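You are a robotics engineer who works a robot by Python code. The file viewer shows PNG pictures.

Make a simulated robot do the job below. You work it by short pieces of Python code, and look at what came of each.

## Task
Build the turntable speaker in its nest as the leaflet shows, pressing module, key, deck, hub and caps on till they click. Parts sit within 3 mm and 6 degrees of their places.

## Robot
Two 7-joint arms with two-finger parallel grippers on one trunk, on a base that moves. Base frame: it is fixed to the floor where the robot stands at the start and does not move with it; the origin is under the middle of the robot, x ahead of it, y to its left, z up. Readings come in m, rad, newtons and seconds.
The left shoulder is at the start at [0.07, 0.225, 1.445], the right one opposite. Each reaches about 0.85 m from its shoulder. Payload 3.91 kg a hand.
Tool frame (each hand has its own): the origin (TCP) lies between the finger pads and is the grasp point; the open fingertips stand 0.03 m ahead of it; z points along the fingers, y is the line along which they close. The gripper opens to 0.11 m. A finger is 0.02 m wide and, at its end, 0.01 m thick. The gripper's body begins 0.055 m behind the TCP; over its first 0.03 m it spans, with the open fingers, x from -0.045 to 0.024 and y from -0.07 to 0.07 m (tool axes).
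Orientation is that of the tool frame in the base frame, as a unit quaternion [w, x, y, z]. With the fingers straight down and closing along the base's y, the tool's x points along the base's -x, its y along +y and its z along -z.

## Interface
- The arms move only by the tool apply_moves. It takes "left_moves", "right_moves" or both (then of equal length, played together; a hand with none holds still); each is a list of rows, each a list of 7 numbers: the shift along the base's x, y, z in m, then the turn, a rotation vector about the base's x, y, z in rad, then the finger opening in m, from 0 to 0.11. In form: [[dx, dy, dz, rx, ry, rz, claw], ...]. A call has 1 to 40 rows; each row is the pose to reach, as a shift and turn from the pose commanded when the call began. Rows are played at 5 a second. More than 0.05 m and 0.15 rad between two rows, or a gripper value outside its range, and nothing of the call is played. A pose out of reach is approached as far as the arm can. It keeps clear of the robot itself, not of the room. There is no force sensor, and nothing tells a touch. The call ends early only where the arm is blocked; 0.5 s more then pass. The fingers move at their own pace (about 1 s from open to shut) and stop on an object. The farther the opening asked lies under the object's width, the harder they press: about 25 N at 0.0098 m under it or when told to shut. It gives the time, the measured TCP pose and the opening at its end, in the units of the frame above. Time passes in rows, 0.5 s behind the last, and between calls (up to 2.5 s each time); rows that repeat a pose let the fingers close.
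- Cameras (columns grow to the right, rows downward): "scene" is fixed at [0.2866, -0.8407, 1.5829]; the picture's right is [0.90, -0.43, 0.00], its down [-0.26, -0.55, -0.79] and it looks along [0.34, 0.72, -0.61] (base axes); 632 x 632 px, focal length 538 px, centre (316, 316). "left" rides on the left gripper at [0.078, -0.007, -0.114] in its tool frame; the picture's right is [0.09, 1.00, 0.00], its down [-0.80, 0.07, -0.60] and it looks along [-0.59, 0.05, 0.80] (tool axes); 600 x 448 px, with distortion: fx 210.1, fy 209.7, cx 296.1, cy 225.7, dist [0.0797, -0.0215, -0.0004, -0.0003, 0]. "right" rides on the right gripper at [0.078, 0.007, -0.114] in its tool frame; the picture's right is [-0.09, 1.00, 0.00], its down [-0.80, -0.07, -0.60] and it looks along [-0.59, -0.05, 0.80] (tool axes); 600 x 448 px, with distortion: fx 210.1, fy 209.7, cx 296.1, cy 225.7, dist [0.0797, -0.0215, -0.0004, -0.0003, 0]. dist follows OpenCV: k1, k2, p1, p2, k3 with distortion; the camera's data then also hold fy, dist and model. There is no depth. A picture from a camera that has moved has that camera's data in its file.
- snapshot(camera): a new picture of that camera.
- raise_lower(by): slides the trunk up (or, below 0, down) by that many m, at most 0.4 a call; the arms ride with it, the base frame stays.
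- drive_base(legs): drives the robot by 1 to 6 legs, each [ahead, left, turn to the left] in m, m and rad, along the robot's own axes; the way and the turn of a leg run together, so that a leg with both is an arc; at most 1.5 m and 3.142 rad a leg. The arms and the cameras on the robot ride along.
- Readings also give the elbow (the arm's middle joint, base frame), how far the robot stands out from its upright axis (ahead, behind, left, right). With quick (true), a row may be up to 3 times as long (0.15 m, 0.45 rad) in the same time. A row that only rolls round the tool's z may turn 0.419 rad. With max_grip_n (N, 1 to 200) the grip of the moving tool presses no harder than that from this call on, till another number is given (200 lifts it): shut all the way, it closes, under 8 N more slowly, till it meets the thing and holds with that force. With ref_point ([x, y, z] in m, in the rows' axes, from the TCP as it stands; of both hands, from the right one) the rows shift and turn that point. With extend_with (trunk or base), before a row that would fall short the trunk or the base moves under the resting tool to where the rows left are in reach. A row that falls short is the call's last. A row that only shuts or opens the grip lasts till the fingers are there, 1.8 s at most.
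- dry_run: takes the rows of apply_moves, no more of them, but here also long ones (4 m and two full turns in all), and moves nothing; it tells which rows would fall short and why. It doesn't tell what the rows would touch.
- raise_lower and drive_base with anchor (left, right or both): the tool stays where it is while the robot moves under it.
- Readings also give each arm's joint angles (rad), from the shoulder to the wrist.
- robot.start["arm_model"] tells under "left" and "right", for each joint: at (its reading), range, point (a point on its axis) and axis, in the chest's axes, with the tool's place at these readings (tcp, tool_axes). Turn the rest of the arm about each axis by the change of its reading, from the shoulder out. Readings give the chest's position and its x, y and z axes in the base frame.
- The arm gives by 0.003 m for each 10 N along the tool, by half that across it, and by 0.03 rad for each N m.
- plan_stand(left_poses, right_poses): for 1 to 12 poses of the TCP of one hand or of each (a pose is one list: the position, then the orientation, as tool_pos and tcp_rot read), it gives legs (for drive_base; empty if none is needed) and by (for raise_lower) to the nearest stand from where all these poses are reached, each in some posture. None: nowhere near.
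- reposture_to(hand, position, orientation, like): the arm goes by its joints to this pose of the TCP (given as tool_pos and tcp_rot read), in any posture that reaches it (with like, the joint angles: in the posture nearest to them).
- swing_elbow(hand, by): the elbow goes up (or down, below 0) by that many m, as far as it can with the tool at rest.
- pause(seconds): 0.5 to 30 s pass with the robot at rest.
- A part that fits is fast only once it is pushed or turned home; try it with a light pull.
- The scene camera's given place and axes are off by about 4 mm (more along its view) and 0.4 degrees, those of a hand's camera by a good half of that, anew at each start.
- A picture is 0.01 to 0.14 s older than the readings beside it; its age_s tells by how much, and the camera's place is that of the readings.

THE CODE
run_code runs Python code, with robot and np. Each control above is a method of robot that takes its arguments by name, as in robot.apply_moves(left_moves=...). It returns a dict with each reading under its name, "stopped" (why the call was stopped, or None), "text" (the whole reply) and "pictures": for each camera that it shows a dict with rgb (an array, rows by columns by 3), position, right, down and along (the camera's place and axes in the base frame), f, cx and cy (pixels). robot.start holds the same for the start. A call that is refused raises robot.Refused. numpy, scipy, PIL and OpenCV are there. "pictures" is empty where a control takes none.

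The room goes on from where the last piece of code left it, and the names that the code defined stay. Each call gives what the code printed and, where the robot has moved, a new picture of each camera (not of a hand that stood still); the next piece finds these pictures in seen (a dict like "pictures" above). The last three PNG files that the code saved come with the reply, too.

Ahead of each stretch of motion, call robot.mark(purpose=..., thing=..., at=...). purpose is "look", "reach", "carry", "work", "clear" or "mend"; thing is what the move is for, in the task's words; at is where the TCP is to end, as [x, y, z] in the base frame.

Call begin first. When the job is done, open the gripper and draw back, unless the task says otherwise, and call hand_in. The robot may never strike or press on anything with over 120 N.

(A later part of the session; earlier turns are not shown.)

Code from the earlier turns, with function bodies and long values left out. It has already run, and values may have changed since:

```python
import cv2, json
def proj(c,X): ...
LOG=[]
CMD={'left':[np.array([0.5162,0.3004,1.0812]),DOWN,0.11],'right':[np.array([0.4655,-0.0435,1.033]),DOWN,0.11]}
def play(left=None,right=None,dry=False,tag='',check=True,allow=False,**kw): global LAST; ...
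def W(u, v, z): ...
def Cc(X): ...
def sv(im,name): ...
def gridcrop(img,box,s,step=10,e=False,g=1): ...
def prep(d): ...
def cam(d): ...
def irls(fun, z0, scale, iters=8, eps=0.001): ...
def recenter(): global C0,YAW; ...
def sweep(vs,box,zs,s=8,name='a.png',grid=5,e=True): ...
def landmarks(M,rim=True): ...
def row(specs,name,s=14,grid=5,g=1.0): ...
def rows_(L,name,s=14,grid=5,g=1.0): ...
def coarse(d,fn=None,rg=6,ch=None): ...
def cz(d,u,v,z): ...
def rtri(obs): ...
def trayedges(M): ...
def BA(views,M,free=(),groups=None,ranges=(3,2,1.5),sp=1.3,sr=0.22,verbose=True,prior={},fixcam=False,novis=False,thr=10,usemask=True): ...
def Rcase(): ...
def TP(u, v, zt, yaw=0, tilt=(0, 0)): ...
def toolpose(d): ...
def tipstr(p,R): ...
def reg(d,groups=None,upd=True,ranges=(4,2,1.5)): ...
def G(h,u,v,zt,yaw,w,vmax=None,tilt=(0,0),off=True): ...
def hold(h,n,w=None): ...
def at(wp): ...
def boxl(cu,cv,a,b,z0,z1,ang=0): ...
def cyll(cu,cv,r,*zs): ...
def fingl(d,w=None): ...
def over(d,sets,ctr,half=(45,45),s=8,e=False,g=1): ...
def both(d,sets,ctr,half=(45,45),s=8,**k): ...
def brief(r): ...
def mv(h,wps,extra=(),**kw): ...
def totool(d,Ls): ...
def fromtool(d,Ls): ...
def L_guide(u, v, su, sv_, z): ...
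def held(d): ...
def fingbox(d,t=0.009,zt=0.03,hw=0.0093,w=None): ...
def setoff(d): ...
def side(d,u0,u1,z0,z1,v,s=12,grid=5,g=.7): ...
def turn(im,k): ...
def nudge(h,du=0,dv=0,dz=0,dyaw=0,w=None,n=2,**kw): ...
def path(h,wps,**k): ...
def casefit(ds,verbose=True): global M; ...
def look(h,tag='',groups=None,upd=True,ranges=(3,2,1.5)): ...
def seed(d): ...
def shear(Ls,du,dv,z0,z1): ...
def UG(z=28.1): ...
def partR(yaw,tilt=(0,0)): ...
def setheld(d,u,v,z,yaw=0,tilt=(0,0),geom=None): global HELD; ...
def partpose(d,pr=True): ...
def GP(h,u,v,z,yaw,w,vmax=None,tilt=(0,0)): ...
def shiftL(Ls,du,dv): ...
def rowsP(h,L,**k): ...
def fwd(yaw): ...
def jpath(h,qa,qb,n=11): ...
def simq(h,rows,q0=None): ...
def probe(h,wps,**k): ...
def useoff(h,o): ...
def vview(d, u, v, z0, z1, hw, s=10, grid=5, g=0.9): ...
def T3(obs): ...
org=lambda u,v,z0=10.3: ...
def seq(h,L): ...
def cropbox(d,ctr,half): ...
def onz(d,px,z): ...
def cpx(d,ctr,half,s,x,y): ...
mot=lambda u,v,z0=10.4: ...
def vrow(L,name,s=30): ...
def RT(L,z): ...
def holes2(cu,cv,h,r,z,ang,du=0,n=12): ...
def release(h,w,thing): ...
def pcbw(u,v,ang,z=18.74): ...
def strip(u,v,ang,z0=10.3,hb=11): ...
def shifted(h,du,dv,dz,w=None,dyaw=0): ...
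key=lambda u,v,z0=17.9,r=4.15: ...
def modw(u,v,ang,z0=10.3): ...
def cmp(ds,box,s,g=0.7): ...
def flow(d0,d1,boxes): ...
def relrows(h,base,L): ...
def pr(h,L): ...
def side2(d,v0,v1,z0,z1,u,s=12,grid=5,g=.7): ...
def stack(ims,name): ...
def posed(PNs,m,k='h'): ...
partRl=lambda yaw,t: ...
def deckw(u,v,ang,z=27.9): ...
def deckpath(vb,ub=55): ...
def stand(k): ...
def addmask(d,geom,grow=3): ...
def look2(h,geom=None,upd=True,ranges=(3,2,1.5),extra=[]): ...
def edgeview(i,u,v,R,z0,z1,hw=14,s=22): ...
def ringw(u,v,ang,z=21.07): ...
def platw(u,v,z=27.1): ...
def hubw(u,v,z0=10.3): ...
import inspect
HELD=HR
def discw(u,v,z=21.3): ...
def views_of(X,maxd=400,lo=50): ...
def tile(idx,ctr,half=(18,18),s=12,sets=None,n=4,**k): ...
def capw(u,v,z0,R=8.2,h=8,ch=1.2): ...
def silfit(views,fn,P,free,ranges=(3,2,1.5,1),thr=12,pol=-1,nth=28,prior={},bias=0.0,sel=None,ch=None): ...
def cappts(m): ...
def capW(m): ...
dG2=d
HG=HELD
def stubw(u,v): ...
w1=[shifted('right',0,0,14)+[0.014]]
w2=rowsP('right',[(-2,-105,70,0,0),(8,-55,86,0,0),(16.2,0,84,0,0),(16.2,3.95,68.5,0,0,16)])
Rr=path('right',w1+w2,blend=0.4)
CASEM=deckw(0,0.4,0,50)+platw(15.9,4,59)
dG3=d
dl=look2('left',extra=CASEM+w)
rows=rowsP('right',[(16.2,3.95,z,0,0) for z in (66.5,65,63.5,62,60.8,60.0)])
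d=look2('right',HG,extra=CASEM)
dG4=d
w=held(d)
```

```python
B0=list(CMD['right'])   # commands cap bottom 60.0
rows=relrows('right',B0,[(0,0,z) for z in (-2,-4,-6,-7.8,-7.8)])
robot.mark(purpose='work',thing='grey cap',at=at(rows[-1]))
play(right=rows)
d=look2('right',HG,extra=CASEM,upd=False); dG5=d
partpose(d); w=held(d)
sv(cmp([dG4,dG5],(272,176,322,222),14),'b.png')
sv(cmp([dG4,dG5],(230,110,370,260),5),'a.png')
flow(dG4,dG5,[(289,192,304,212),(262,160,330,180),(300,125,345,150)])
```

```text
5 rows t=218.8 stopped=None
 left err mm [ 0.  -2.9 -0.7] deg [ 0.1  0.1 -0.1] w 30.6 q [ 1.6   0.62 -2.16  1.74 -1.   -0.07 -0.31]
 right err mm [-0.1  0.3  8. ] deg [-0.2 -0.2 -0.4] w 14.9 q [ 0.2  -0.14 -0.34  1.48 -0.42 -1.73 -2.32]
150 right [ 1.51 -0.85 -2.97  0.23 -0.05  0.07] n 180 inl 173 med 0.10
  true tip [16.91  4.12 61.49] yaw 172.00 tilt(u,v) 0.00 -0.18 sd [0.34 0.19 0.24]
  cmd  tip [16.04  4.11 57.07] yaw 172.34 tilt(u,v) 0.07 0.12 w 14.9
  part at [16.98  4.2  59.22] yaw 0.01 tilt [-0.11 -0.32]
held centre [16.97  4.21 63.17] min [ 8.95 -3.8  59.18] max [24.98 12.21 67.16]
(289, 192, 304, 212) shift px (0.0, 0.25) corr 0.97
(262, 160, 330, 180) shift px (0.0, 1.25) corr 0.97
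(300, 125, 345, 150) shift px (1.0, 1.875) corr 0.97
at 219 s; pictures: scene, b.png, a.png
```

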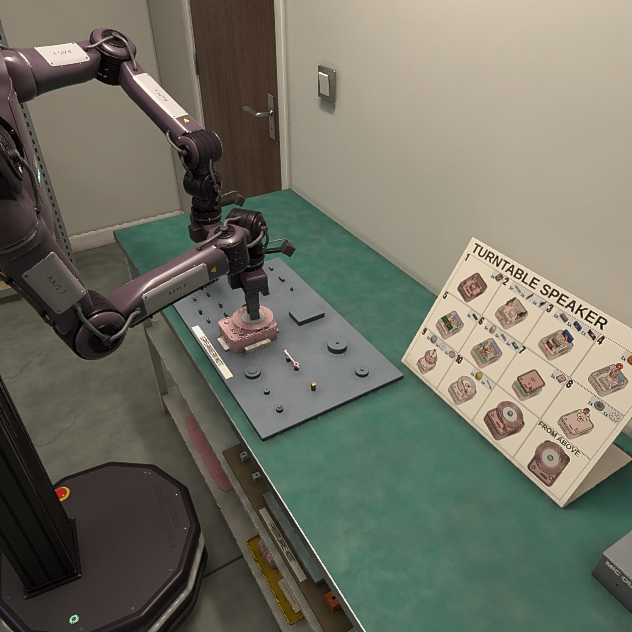

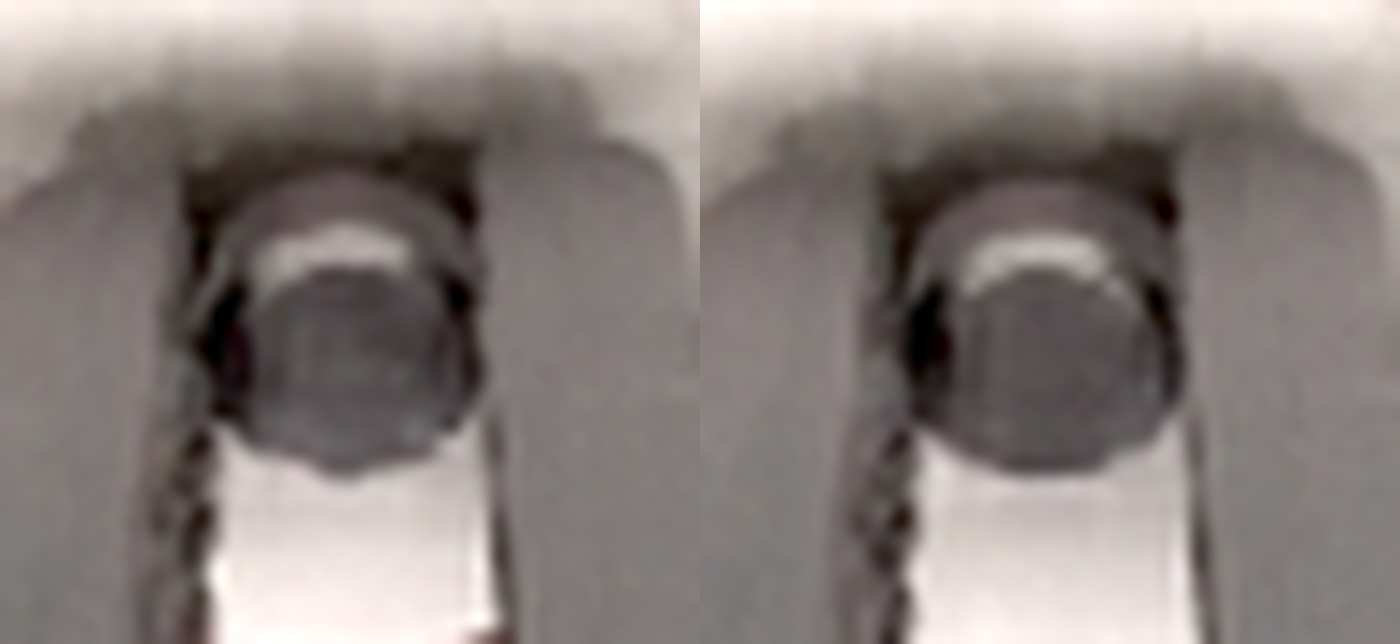

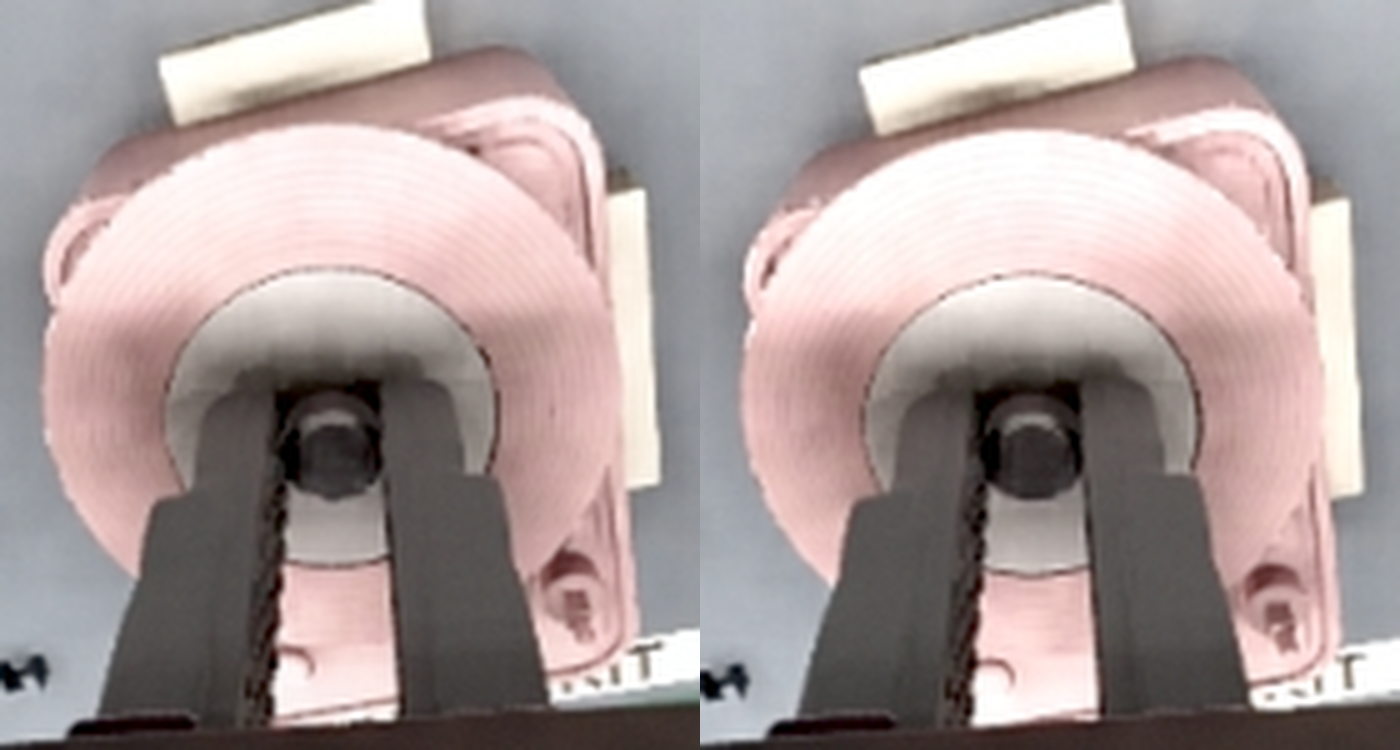

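```python
rows=relrows('right',B0,[(0,0,z) for z in (-4,-1,0.8,2.2,2.2)])
robot.mark(purpose='work',thing='grey cap',at=at(rows[-1]))
play(right=rows)
d=look2('right',HG,extra=CASEM,upd=False); dG6=d
partpose(d); w=held(d)
sv(cmp([dG5,dG6],(272,176,322,222),14),'b.png')
sv(cmp([dG5,dG6],(230,110,370,260),5),'a.png')
flow(dG5,dG6,[(289,192,304,212),(262,160,330,180),(270,215,325,232),(300,125,345,150)])
dlp=look2('left',extra=CASEM+w)
flow(LOG[148],dlp,[(560,160,595,200),(470,140,510,170)])
```

```text
5 rows t=220.5 stopped=None
 left err mm [ 0.6 -3.  -0.3] deg [ 0.1  0.1 -0.1] w 30.6 q [ 1.6   0.62 -2.16  1.74 -1.   -0.08 -0.31]
 right err mm [ 1.1 -0.8 -0.4] deg [-0.3  0.2 -0.4] w 14.9 q [ 0.2  -0.15 -0.34  1.5  -0.43 -1.75 -2.32]
151 right [-0.55 -1.15 -3.28  0.3  -0.11 -0.05] n 192 inl 185 med 0.10
  true tip [15.88  3.95 63.92] yaw 172.03 tilt(u,v) -0.02 0.08 sd [0.33 0.19 0.24]
  cmd  tip [16.04  4.11 67.07] yaw 172.34 tilt(u,v) 0.07 0.12 w 14.9
  part at [15.94  4.04 61.66] yaw 0.04 tilt [-0.13 -0.06]
held centre [15.94  4.05 65.61] min [ 7.93 -3.96 61.64] max [23.94 12.05 69.57]
(289, 192, 304, 212) shift px (0.0, 0.25) corr 0.98
(262, 160, 330, 180) shift px (0.125, 0.25) corr 0.98
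(270, 215, 325, 232) shift px (0.0, -0.25) corr 0.99
(300, 125, 345, 150) shift px (-2.25, -1.125) corr 0.95
152 left [-0.98 -1.25 -2.32  0.13  0.05 -0.07] n 188 inl 178 med 0.11
  true tip [ 10.76 204.41  81.54] yaw -176.32 tilt(u,v) 0.15 -0.45 sd [0.43 0.31 0.21]
  cmd  tip [ 11.3  207.9   83.75] yaw -175.99 tilt(u,v) -0.14 -0.41 w 30.6
(560, 160, 595, 200) shift px (1.625, 1.25) corr 0.97
(470, 140, 510, 170) shift px (0.5, 1.25) corr 0.94
at 221 s; pictures: scene, b.png, a.png
```

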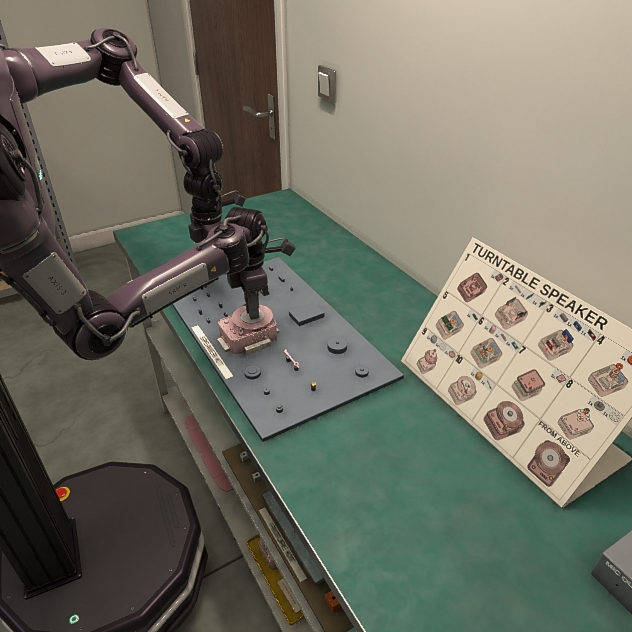

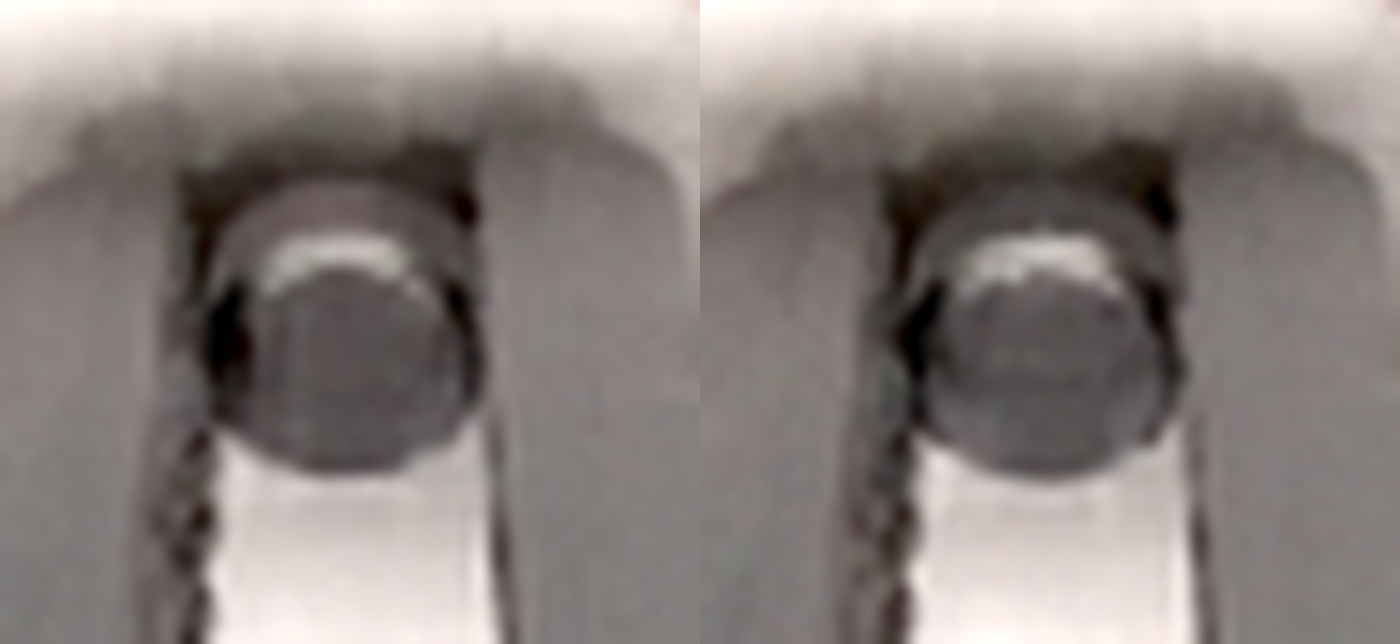

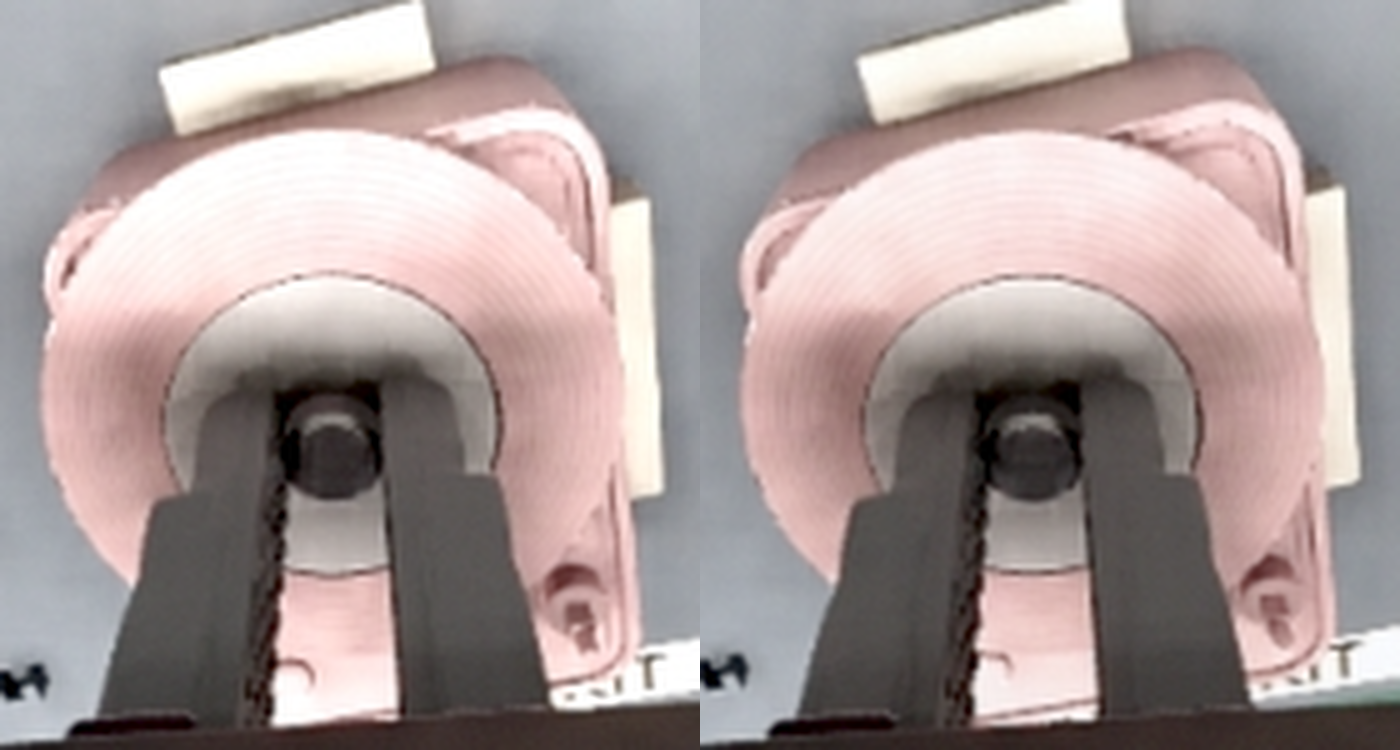

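```python
def wflow(d0,d1,X,hw=8):
    """image motion of the patch at case point X beyond what the camera's own motion explains"""
    p0=proj(cam(d0),W(*X))[0];p1=proj(cam(d1),W(*X))[0];up=proj(cam(d1),W(X[0],X[1],X[2]+1))[0]-p1;du=proj(cam(d1),W(X[0]+1,X[1],X[2]))[0]-p1
    g=lambda d:cv2.cvtColor(d['rgb'],cv2.COLOR_RGB2GRAY).astype(np.float32)
    def patch(I,p,h):
        s=np.arange(-h*8,h*8+1)/8;return cv2.remap(I,*[a.astype(np.float32) for a in np.meshgrid(p[0]+s,p[1]+s)],cv2.INTER_CUBIC)
    r=cv2.matchTemplate(patch(g(d1),p1,hw+4),patch(g(d0),p0,hw),cv2.TM_CCOEFF_NORMED);_,mx,_,loc=cv2.minMaxLoc(r);sh=np.array(loc)/8-4
    print(X,'px',np.round(p0),'shift',sh,'corr %.2f'%mx,' per mm up',np.round(up,2),'per mm u',np.round(du,2))
for a,b in((dG3,dG6),(LOG[148],dlp)):
    for X in [(50,-38,49),(50,38,49),(-28.7,-30,58),(-39.3,26.3,51),(-50,38,49),(61,4,59),(48,-28,59),(48,36,59),(43,4,59),(61.2,22,17.8),(30,48.4,17.8)]:
        wflow(a,b,X)
    print()
```

```text
(50, -38, 49) px [343. 131.] shift [-0.125  1.   ] corr 0.98  per mm up [0.25 0.36] per mm u [-0.12 -1.5 ]
(50, 38, 49) px [244. 155.] shift [-0.875  1.75 ] corr 0.94  per mm up [-0.27  0.46] per mm u [-0.52 -1.3 ]
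(-28.7, -30, 58) px [344. 226.] shift [0.25 1.  ] corr 0.91  per mm up [0.2  0.68] per mm u [-0.11 -0.86]
(-39.3, 26.3, 51) px [288. 240.] shift [0.375 0.875] corr 0.94  per mm up [-0.04  0.67] per mm u [-0.25 -0.74]
(-50, 38, 49) px [280. 248.] shift [ 1. -4.] corr 0.94  per mm up [-0.07  0.67] per mm u [-0.26 -0.68]
(61, 4, 59) px [282. 133.] shift [-2.375  2.5  ] corr 0.93  per mm up [-0.09  0.4 ] per mm u [-0.41 -1.59]
(48, -28, 59) px [331. 141.] shift [-1.375  1.   ] corr 0.92  per mm up [0.19 0.43] per mm u [-0.18 -1.51]
(48, 36, 59) px [245. 162.] shift [-0.875  2.125] corr 0.96  per mm up [-0.28  0.51] per mm u [-0.53 -1.33]
(43, 4, 59) px [289. 159.] shift [-1.25   2.625] corr 0.76  per mm up [-0.04  0.5 ] per mm u [-0.35 -1.35]
(61.2, 22, 17.8) px [264. 126.] shift [0.125 0.125] corr 0.99  per mm up [-0.15  0.28] per mm u [-0.4  -1.31]
(30, 48.4, 17.8) px [248. 168.] shift [-1.375  2.75 ] corr 0.94  per mm up [-0.2   0.41] per mm u [-0.4  -1.01]

(50, -38, 49) px [588. 172.] shift [1.625 0.875] corr 0.99  per mm up [1.26 0.47] per mm u [ 1.1  -1.12]
(50, 38, 49) px [503. 159.] shift [0.25  1.625] corr 0.98  per mm up [0.96 0.41] per mm u [ 0.93 -1.21]
(-28.7, -30, 58) px [516. 247.] shift [-0.125  1.   ] corr 0.86  per mm up [0.84 0.66] per mm u [ 0.76 -0.72]
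(-39.3, 26.3, 51) px [452. 244.] shift [-0.25  0.75] corr 0.98  per mm up [0.57 0.61] per mm u [ 0.56 -0.69]
(-50, 38, 49) px [435. 248.] shift [-0.125  0.   ] corr 0.99  per mm up [0.49 0.61] per mm u [ 0.49 -0.66]
(61, 4, 59) px [566. 156.] shift [3.375 2.75 ] corr 0.99  per mm up [1.32 0.43] per mm u [ 1.17 -1.3 ]
(48, -28, 59) px [588. 178.] shift [1.875 0.5  ] corr 0.99  per mm up [1.32 0.51] per mm u [ 1.15 -1.15]
(48, 36, 59) px [513. 167.] shift [-0.875  2.625] corr 0.99  per mm up [1.05 0.46] per mm u [ 1.   -1.23]
(43, 4, 59) px [546. 178.] shift [0.5   2.125] corr 0.67  per mm up [1.17 0.5 ] per mm u [ 1.06 -1.15]
(61.2, 22, 17.8) px [502. 138.] shift [0.    0.125] corr 0.99  per mm up [0.86 0.28] per mm u [ 0.83 -1.16]
(30, 48.4, 17.8) px [453. 168.] shift [0.125 0.   ] corr 1.00  per mm up [0.6  0.37] per mm u [ 0.62 -0.97]
at 221 s; pictures: none, as the robot has not moved
```

```python
rows=relrows('right',B0,[(0.2,0,z) for z in (0.5,-1.0,-1.3)])
robot.mark(purpose='work',thing='grey cap',at=at(rows[-1]))
play(right=rows)
release('right',24,'grey cap')
d=look2('right',extra=CASEM,upd=False); dG7=d
dl=look2('left',extra=CASEM+w)
sv(both(d,[capw(16.2,3.95,59.4,8,7.9),discw(15.9,4,59.3),platw(15.9,4,59)],(16,4,63),(60,60),6),'a.png')
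for a,b in((dG3,dG7),(LOG[148],dl)):
    for X in [(50,-38,49),(50,38,49),(-28.7,-30,58),(-39.3,26.3,51),(61,4,59),(48,-28,59),(48,36,59)]:
        wflow(a,b,X)
    print()
```

```text
3 rows t=221.7 stopped=None
 left err mm [ 0.4 -3.  -0.5] deg [ 0.1  0.1 -0.1] w 30.6 q [ 1.6   0.62 -2.16  1.74 -1.   -0.07 -0.31]
 right err mm [0.8 0.1 1.3] deg [-0.3  0.1 -0.4] w 14.9 q [ 0.2  -0.14 -0.34  1.49 -0.43 -1.74 -2.32]
1 rows t=222.7 stopped=None
 left err mm [ 0.4 -3.  -0.5] deg [ 0.1  0.1 -0.1] w 30.6 q [ 1.6   0.62 -2.16  1.74 -1.   -0.08 -0.31]
 right err mm [ 0.3 -0.8 -0.7] deg [-0.3  0.2 -0.4] w 23.5 q [ 0.2  -0.14 -0.34  1.49 -0.43 -1.74 -2.32]
153 right [ 0.15 -0.48 -2.34  0.19 -0.07 -0.02] n 189 inl 185 med 0.12
  true tip [15.63  3.87 61.24] yaw 172.04 tilt(u,v) -0.05 0.14 sd [0.33 0.19 0.23]
  cmd  tip [16.24  4.11 63.57] yaw 172.34 tilt(u,v) 0.07 0.12 w 23.5
154 left [-0.89 -1.19 -2.31  0.13  0.06 -0.06] n 192 inl 180 med 0.13
  true tip [ 10.61 204.39  81.37] yaw -176.32 tilt(u,v) 0.15 -0.44 sd [0.43 0.32 0.21]
  cmd  tip [ 11.3  207.9   83.75] yaw -175.99 tilt(u,v) -0.14 -0.41 w 30.6
(50, -38, 49) px [343. 131.] shift [-0.625  0.625] corr 0.98  per mm up [0.26 0.37] per mm u [-0.12 -1.52]
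(50, 38, 49) px [244. 155.] shift [-0.25  1.  ] corr 0.96  per mm up [-0.28  0.47] per mm u [-0.53 -1.32]
(-28.7, -30, 58) px [344. 226.] shift [-1.     0.125] corr 0.33  per mm up [0.21 0.7 ] per mm u [-0.11 -0.86]
(-39.3, 26.3, 51) px [288. 240.] shift [-4. -4.] corr 0.66  per mm up [-0.04  0.68] per mm u [-0.26 -0.74]
(61, 4, 59) px [282. 133.] shift [-0.25   0.875] corr 0.95  per mm up [-0.09  0.41] per mm u [-0.42 -1.61]
(48, -28, 59) px [331. 141.] shift [-1.75  0.25] corr 0.92  per mm up [0.2  0.45] per mm u [-0.18 -1.53]
(48, 36, 59) px [245. 162.] shift [-0.25   0.875] corr 0.96  per mm up [-0.28  0.53] per mm u [-0.55 -1.35]

(50, -38, 49) px [588. 172.] shift [-0.625  0.375] corr 0.99  per mm up [1.26 0.47] per mm u [ 1.1  -1.12]
(50, 38, 49) px [503. 159.] shift [-1.125  0.875] corr 0.99  per mm up [0.97 0.41] per mm u [ 0.93 -1.21]
(-28.7, -30, 58) px [516. 247.] shift [-0.375  0.375] corr 0.98  per mm up [0.84 0.66] per mm u [ 0.76 -0.72]
(-39.3, 26.3, 51) px [452. 244.] shift [-0.5  0.5] corr 0.99  per mm up [0.57 0.61] per mm u [ 0.56 -0.69]
(61, 4, 59) px [566. 156.] shift [-1.875  1.125] corr 1.00  per mm up [1.32 0.43] per mm u [ 1.18 -1.3 ]
(48, -28, 59) px [588. 178.] shift [-0.75  0.5 ] corr 0.99  per mm up [1.32 0.51] per mm u [ 1.15 -1.15]
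(48, 36, 59) px [513. 167.] shift [-0.125  0.625] corr 0.99  per mm up [1.06 0.46] per mm u [ 1.   -1.23]
at 223 s; pictures: scene, right, a.png
```

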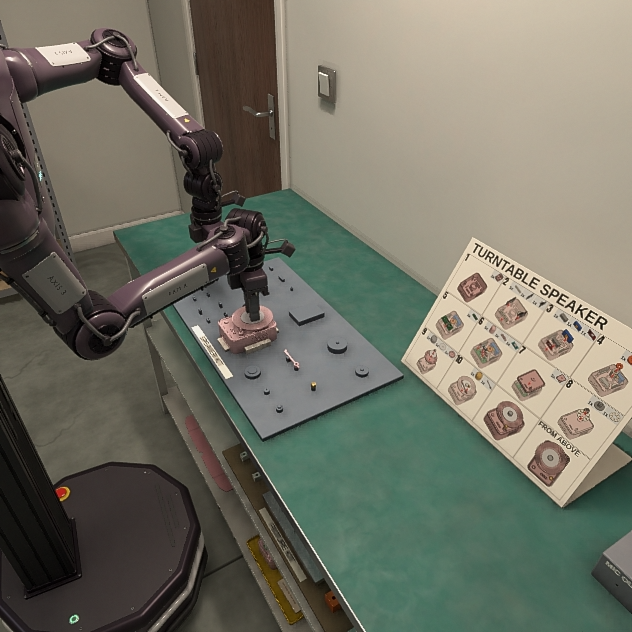

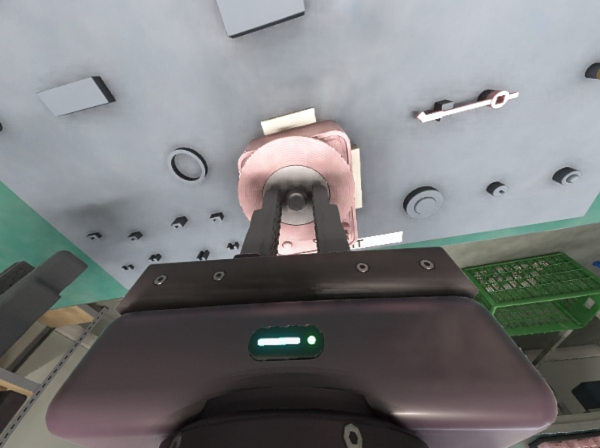

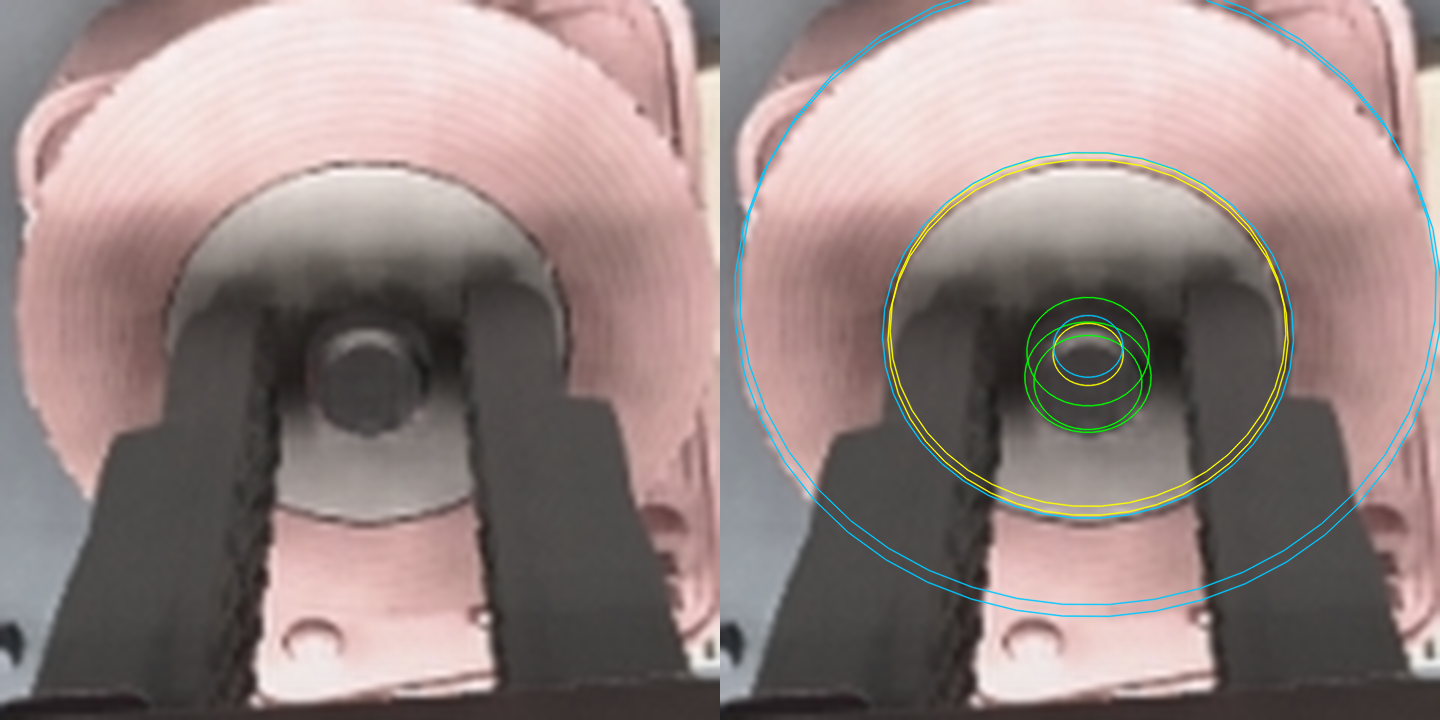

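```python
for o in views_of((39,-130,28),300): print(o,end=' ')
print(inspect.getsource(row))
rows_([[(LOG[144],(22,56,-175,-80),28)],[(LOG[146],(22,56,-175,-80),28)]],'a.png',s=16,grid=5)
sv(np.vstack([gridcrop(LOG[144]['rgb'],(225,105,350,160),13,0,False,1),gridcrop(LOG[146]['rgb'],(225,108,350,163),13,0,False,1)]),'b.png')
```

```text
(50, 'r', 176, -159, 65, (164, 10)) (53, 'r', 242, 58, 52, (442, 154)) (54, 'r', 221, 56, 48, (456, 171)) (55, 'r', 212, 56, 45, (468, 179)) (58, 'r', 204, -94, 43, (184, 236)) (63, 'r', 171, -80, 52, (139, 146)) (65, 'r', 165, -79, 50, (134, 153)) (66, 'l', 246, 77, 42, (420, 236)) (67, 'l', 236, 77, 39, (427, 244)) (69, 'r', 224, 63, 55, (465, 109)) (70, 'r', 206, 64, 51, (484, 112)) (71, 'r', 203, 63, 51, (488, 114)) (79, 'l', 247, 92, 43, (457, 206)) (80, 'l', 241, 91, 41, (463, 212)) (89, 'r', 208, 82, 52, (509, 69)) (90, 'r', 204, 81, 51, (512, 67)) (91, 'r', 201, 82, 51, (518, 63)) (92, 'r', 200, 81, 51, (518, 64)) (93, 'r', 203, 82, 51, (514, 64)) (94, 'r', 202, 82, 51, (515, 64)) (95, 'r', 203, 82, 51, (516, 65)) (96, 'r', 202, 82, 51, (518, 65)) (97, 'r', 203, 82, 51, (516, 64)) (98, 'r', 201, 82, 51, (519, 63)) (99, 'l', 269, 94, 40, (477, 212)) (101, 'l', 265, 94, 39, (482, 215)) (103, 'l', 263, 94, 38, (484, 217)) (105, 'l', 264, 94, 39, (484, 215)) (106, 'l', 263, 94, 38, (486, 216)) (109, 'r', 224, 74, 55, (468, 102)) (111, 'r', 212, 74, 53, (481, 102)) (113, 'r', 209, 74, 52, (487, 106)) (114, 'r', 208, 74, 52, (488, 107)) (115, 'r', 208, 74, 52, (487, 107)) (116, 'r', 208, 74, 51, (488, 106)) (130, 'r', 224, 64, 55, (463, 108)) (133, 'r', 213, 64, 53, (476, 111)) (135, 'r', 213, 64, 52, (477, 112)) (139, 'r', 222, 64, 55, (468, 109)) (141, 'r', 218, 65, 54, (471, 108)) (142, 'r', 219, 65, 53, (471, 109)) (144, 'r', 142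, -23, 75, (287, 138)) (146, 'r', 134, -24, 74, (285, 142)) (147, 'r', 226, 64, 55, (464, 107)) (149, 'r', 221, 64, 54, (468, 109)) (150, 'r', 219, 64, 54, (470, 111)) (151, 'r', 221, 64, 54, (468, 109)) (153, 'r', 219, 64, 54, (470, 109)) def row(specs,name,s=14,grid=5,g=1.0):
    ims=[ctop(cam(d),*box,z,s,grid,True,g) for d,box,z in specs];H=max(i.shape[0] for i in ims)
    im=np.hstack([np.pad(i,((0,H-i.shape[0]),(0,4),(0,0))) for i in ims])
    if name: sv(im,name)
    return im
at 223 s; pictures: a.png, b.png
```

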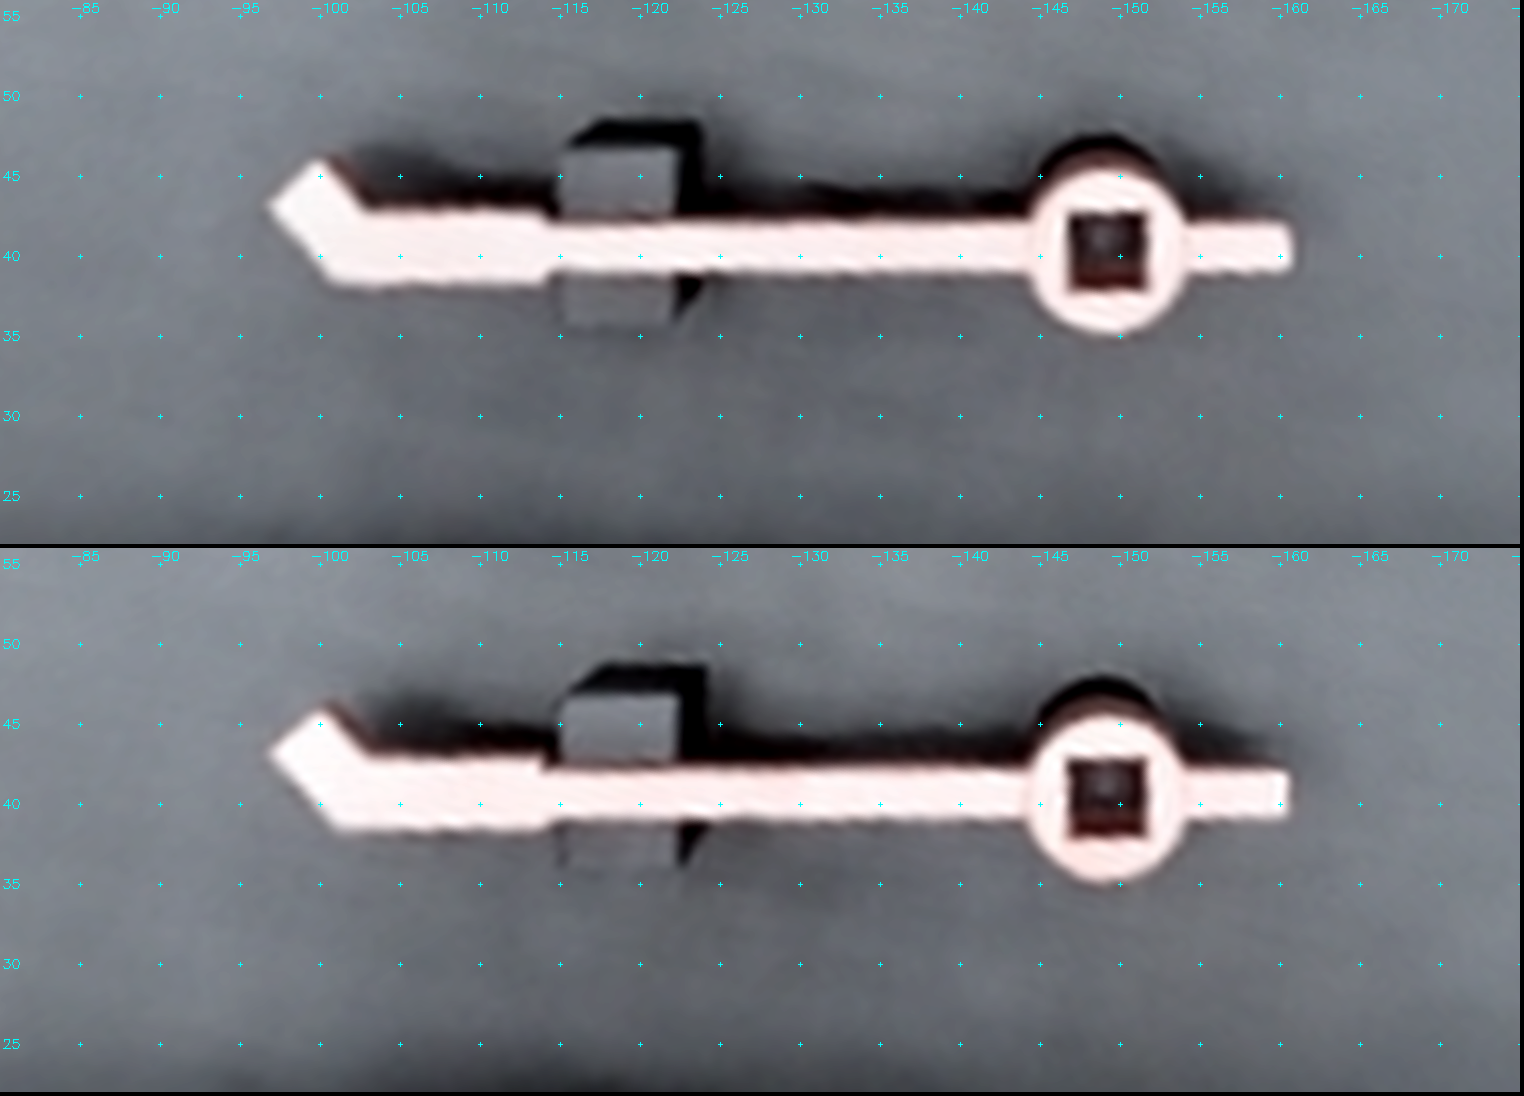

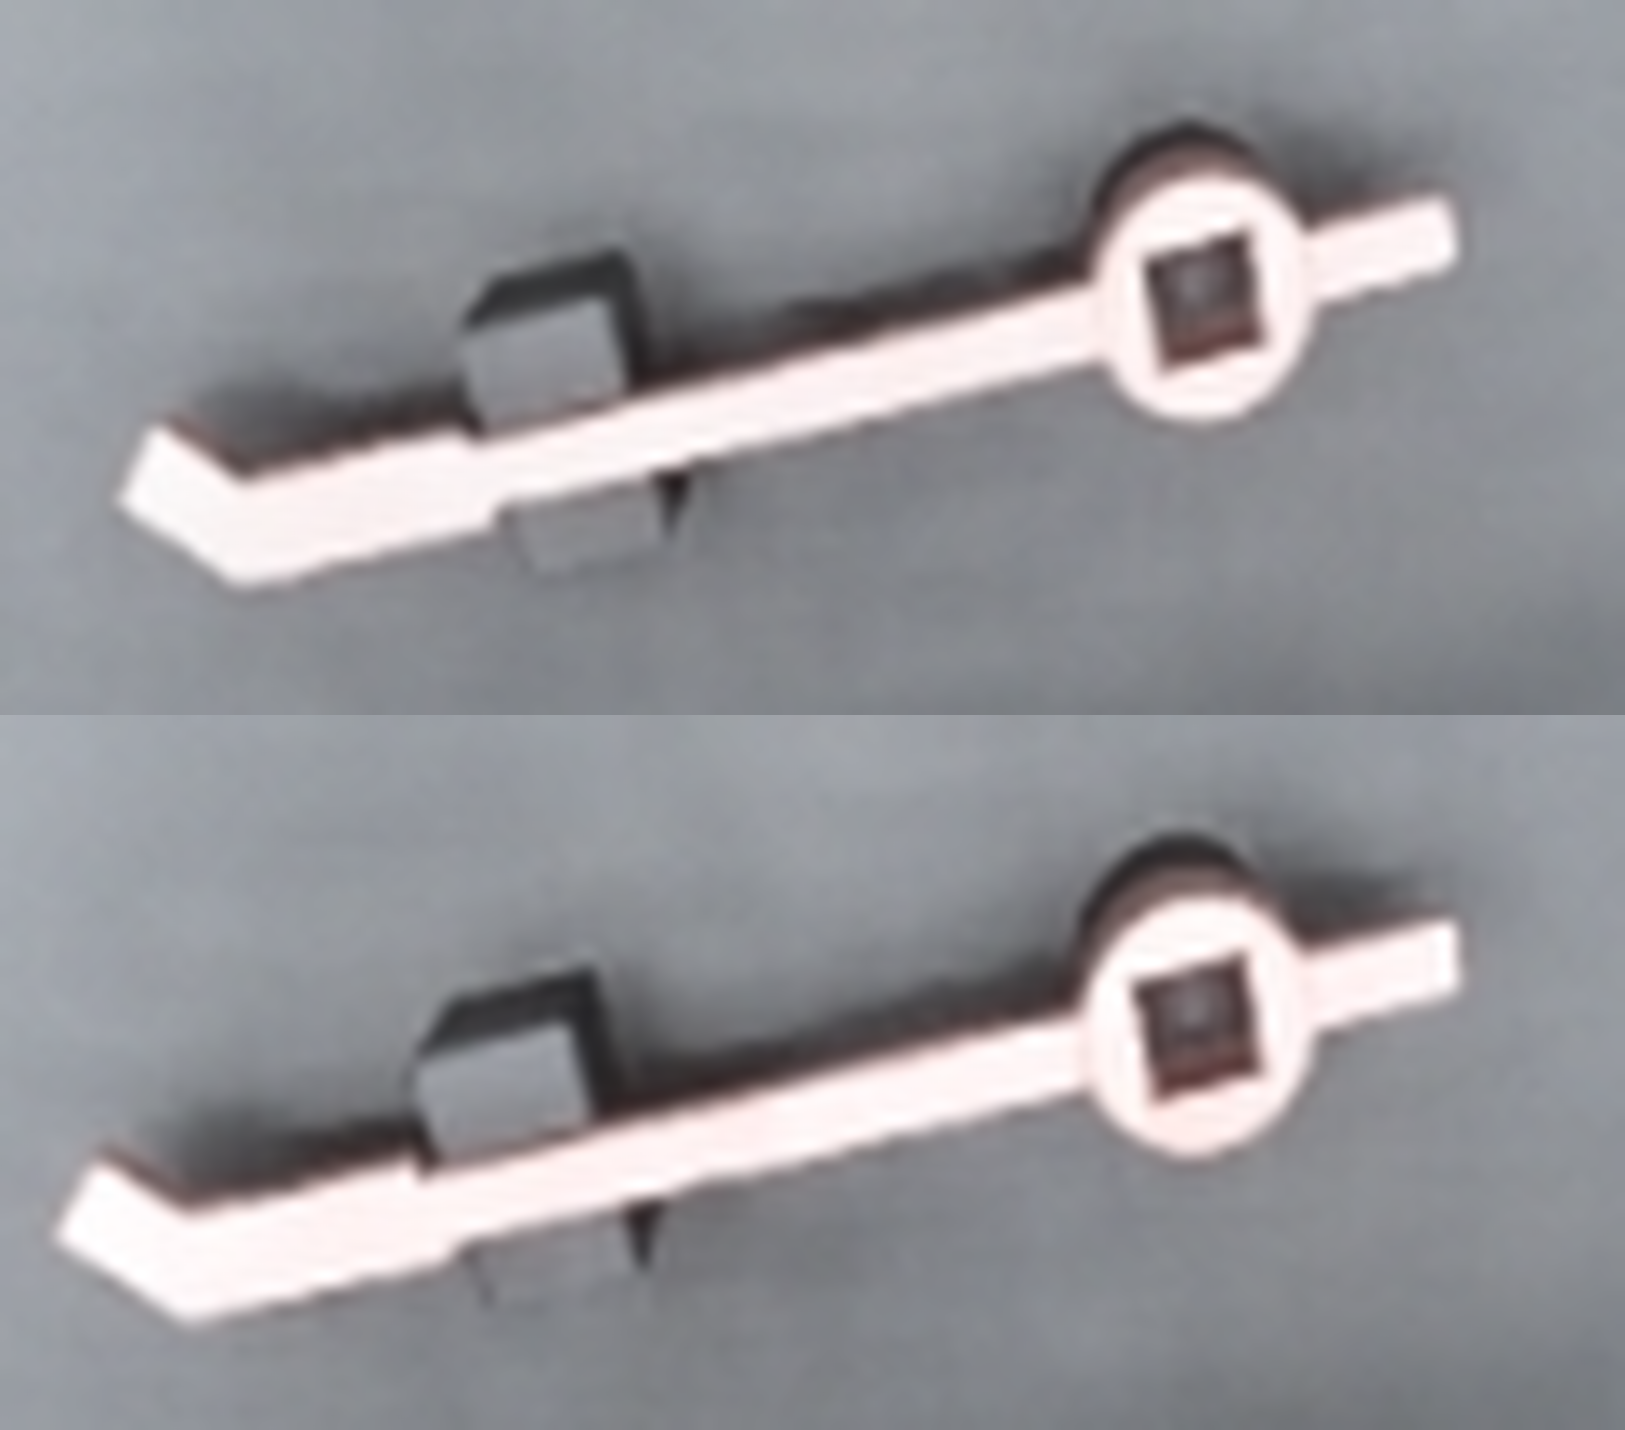

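```python
rows_([[(LOG[i],(26,54,-172,-88),25) for i in p] for p in((146,65),(96,55),(116,103))],'a.png',s=11,grid=5)
sv(tile([65,63,96,116,55,58],(40,-130,22),(60,40),7,n=2),'b.png')
```

```text
at 223 s; pictures: a.png, b.png
```

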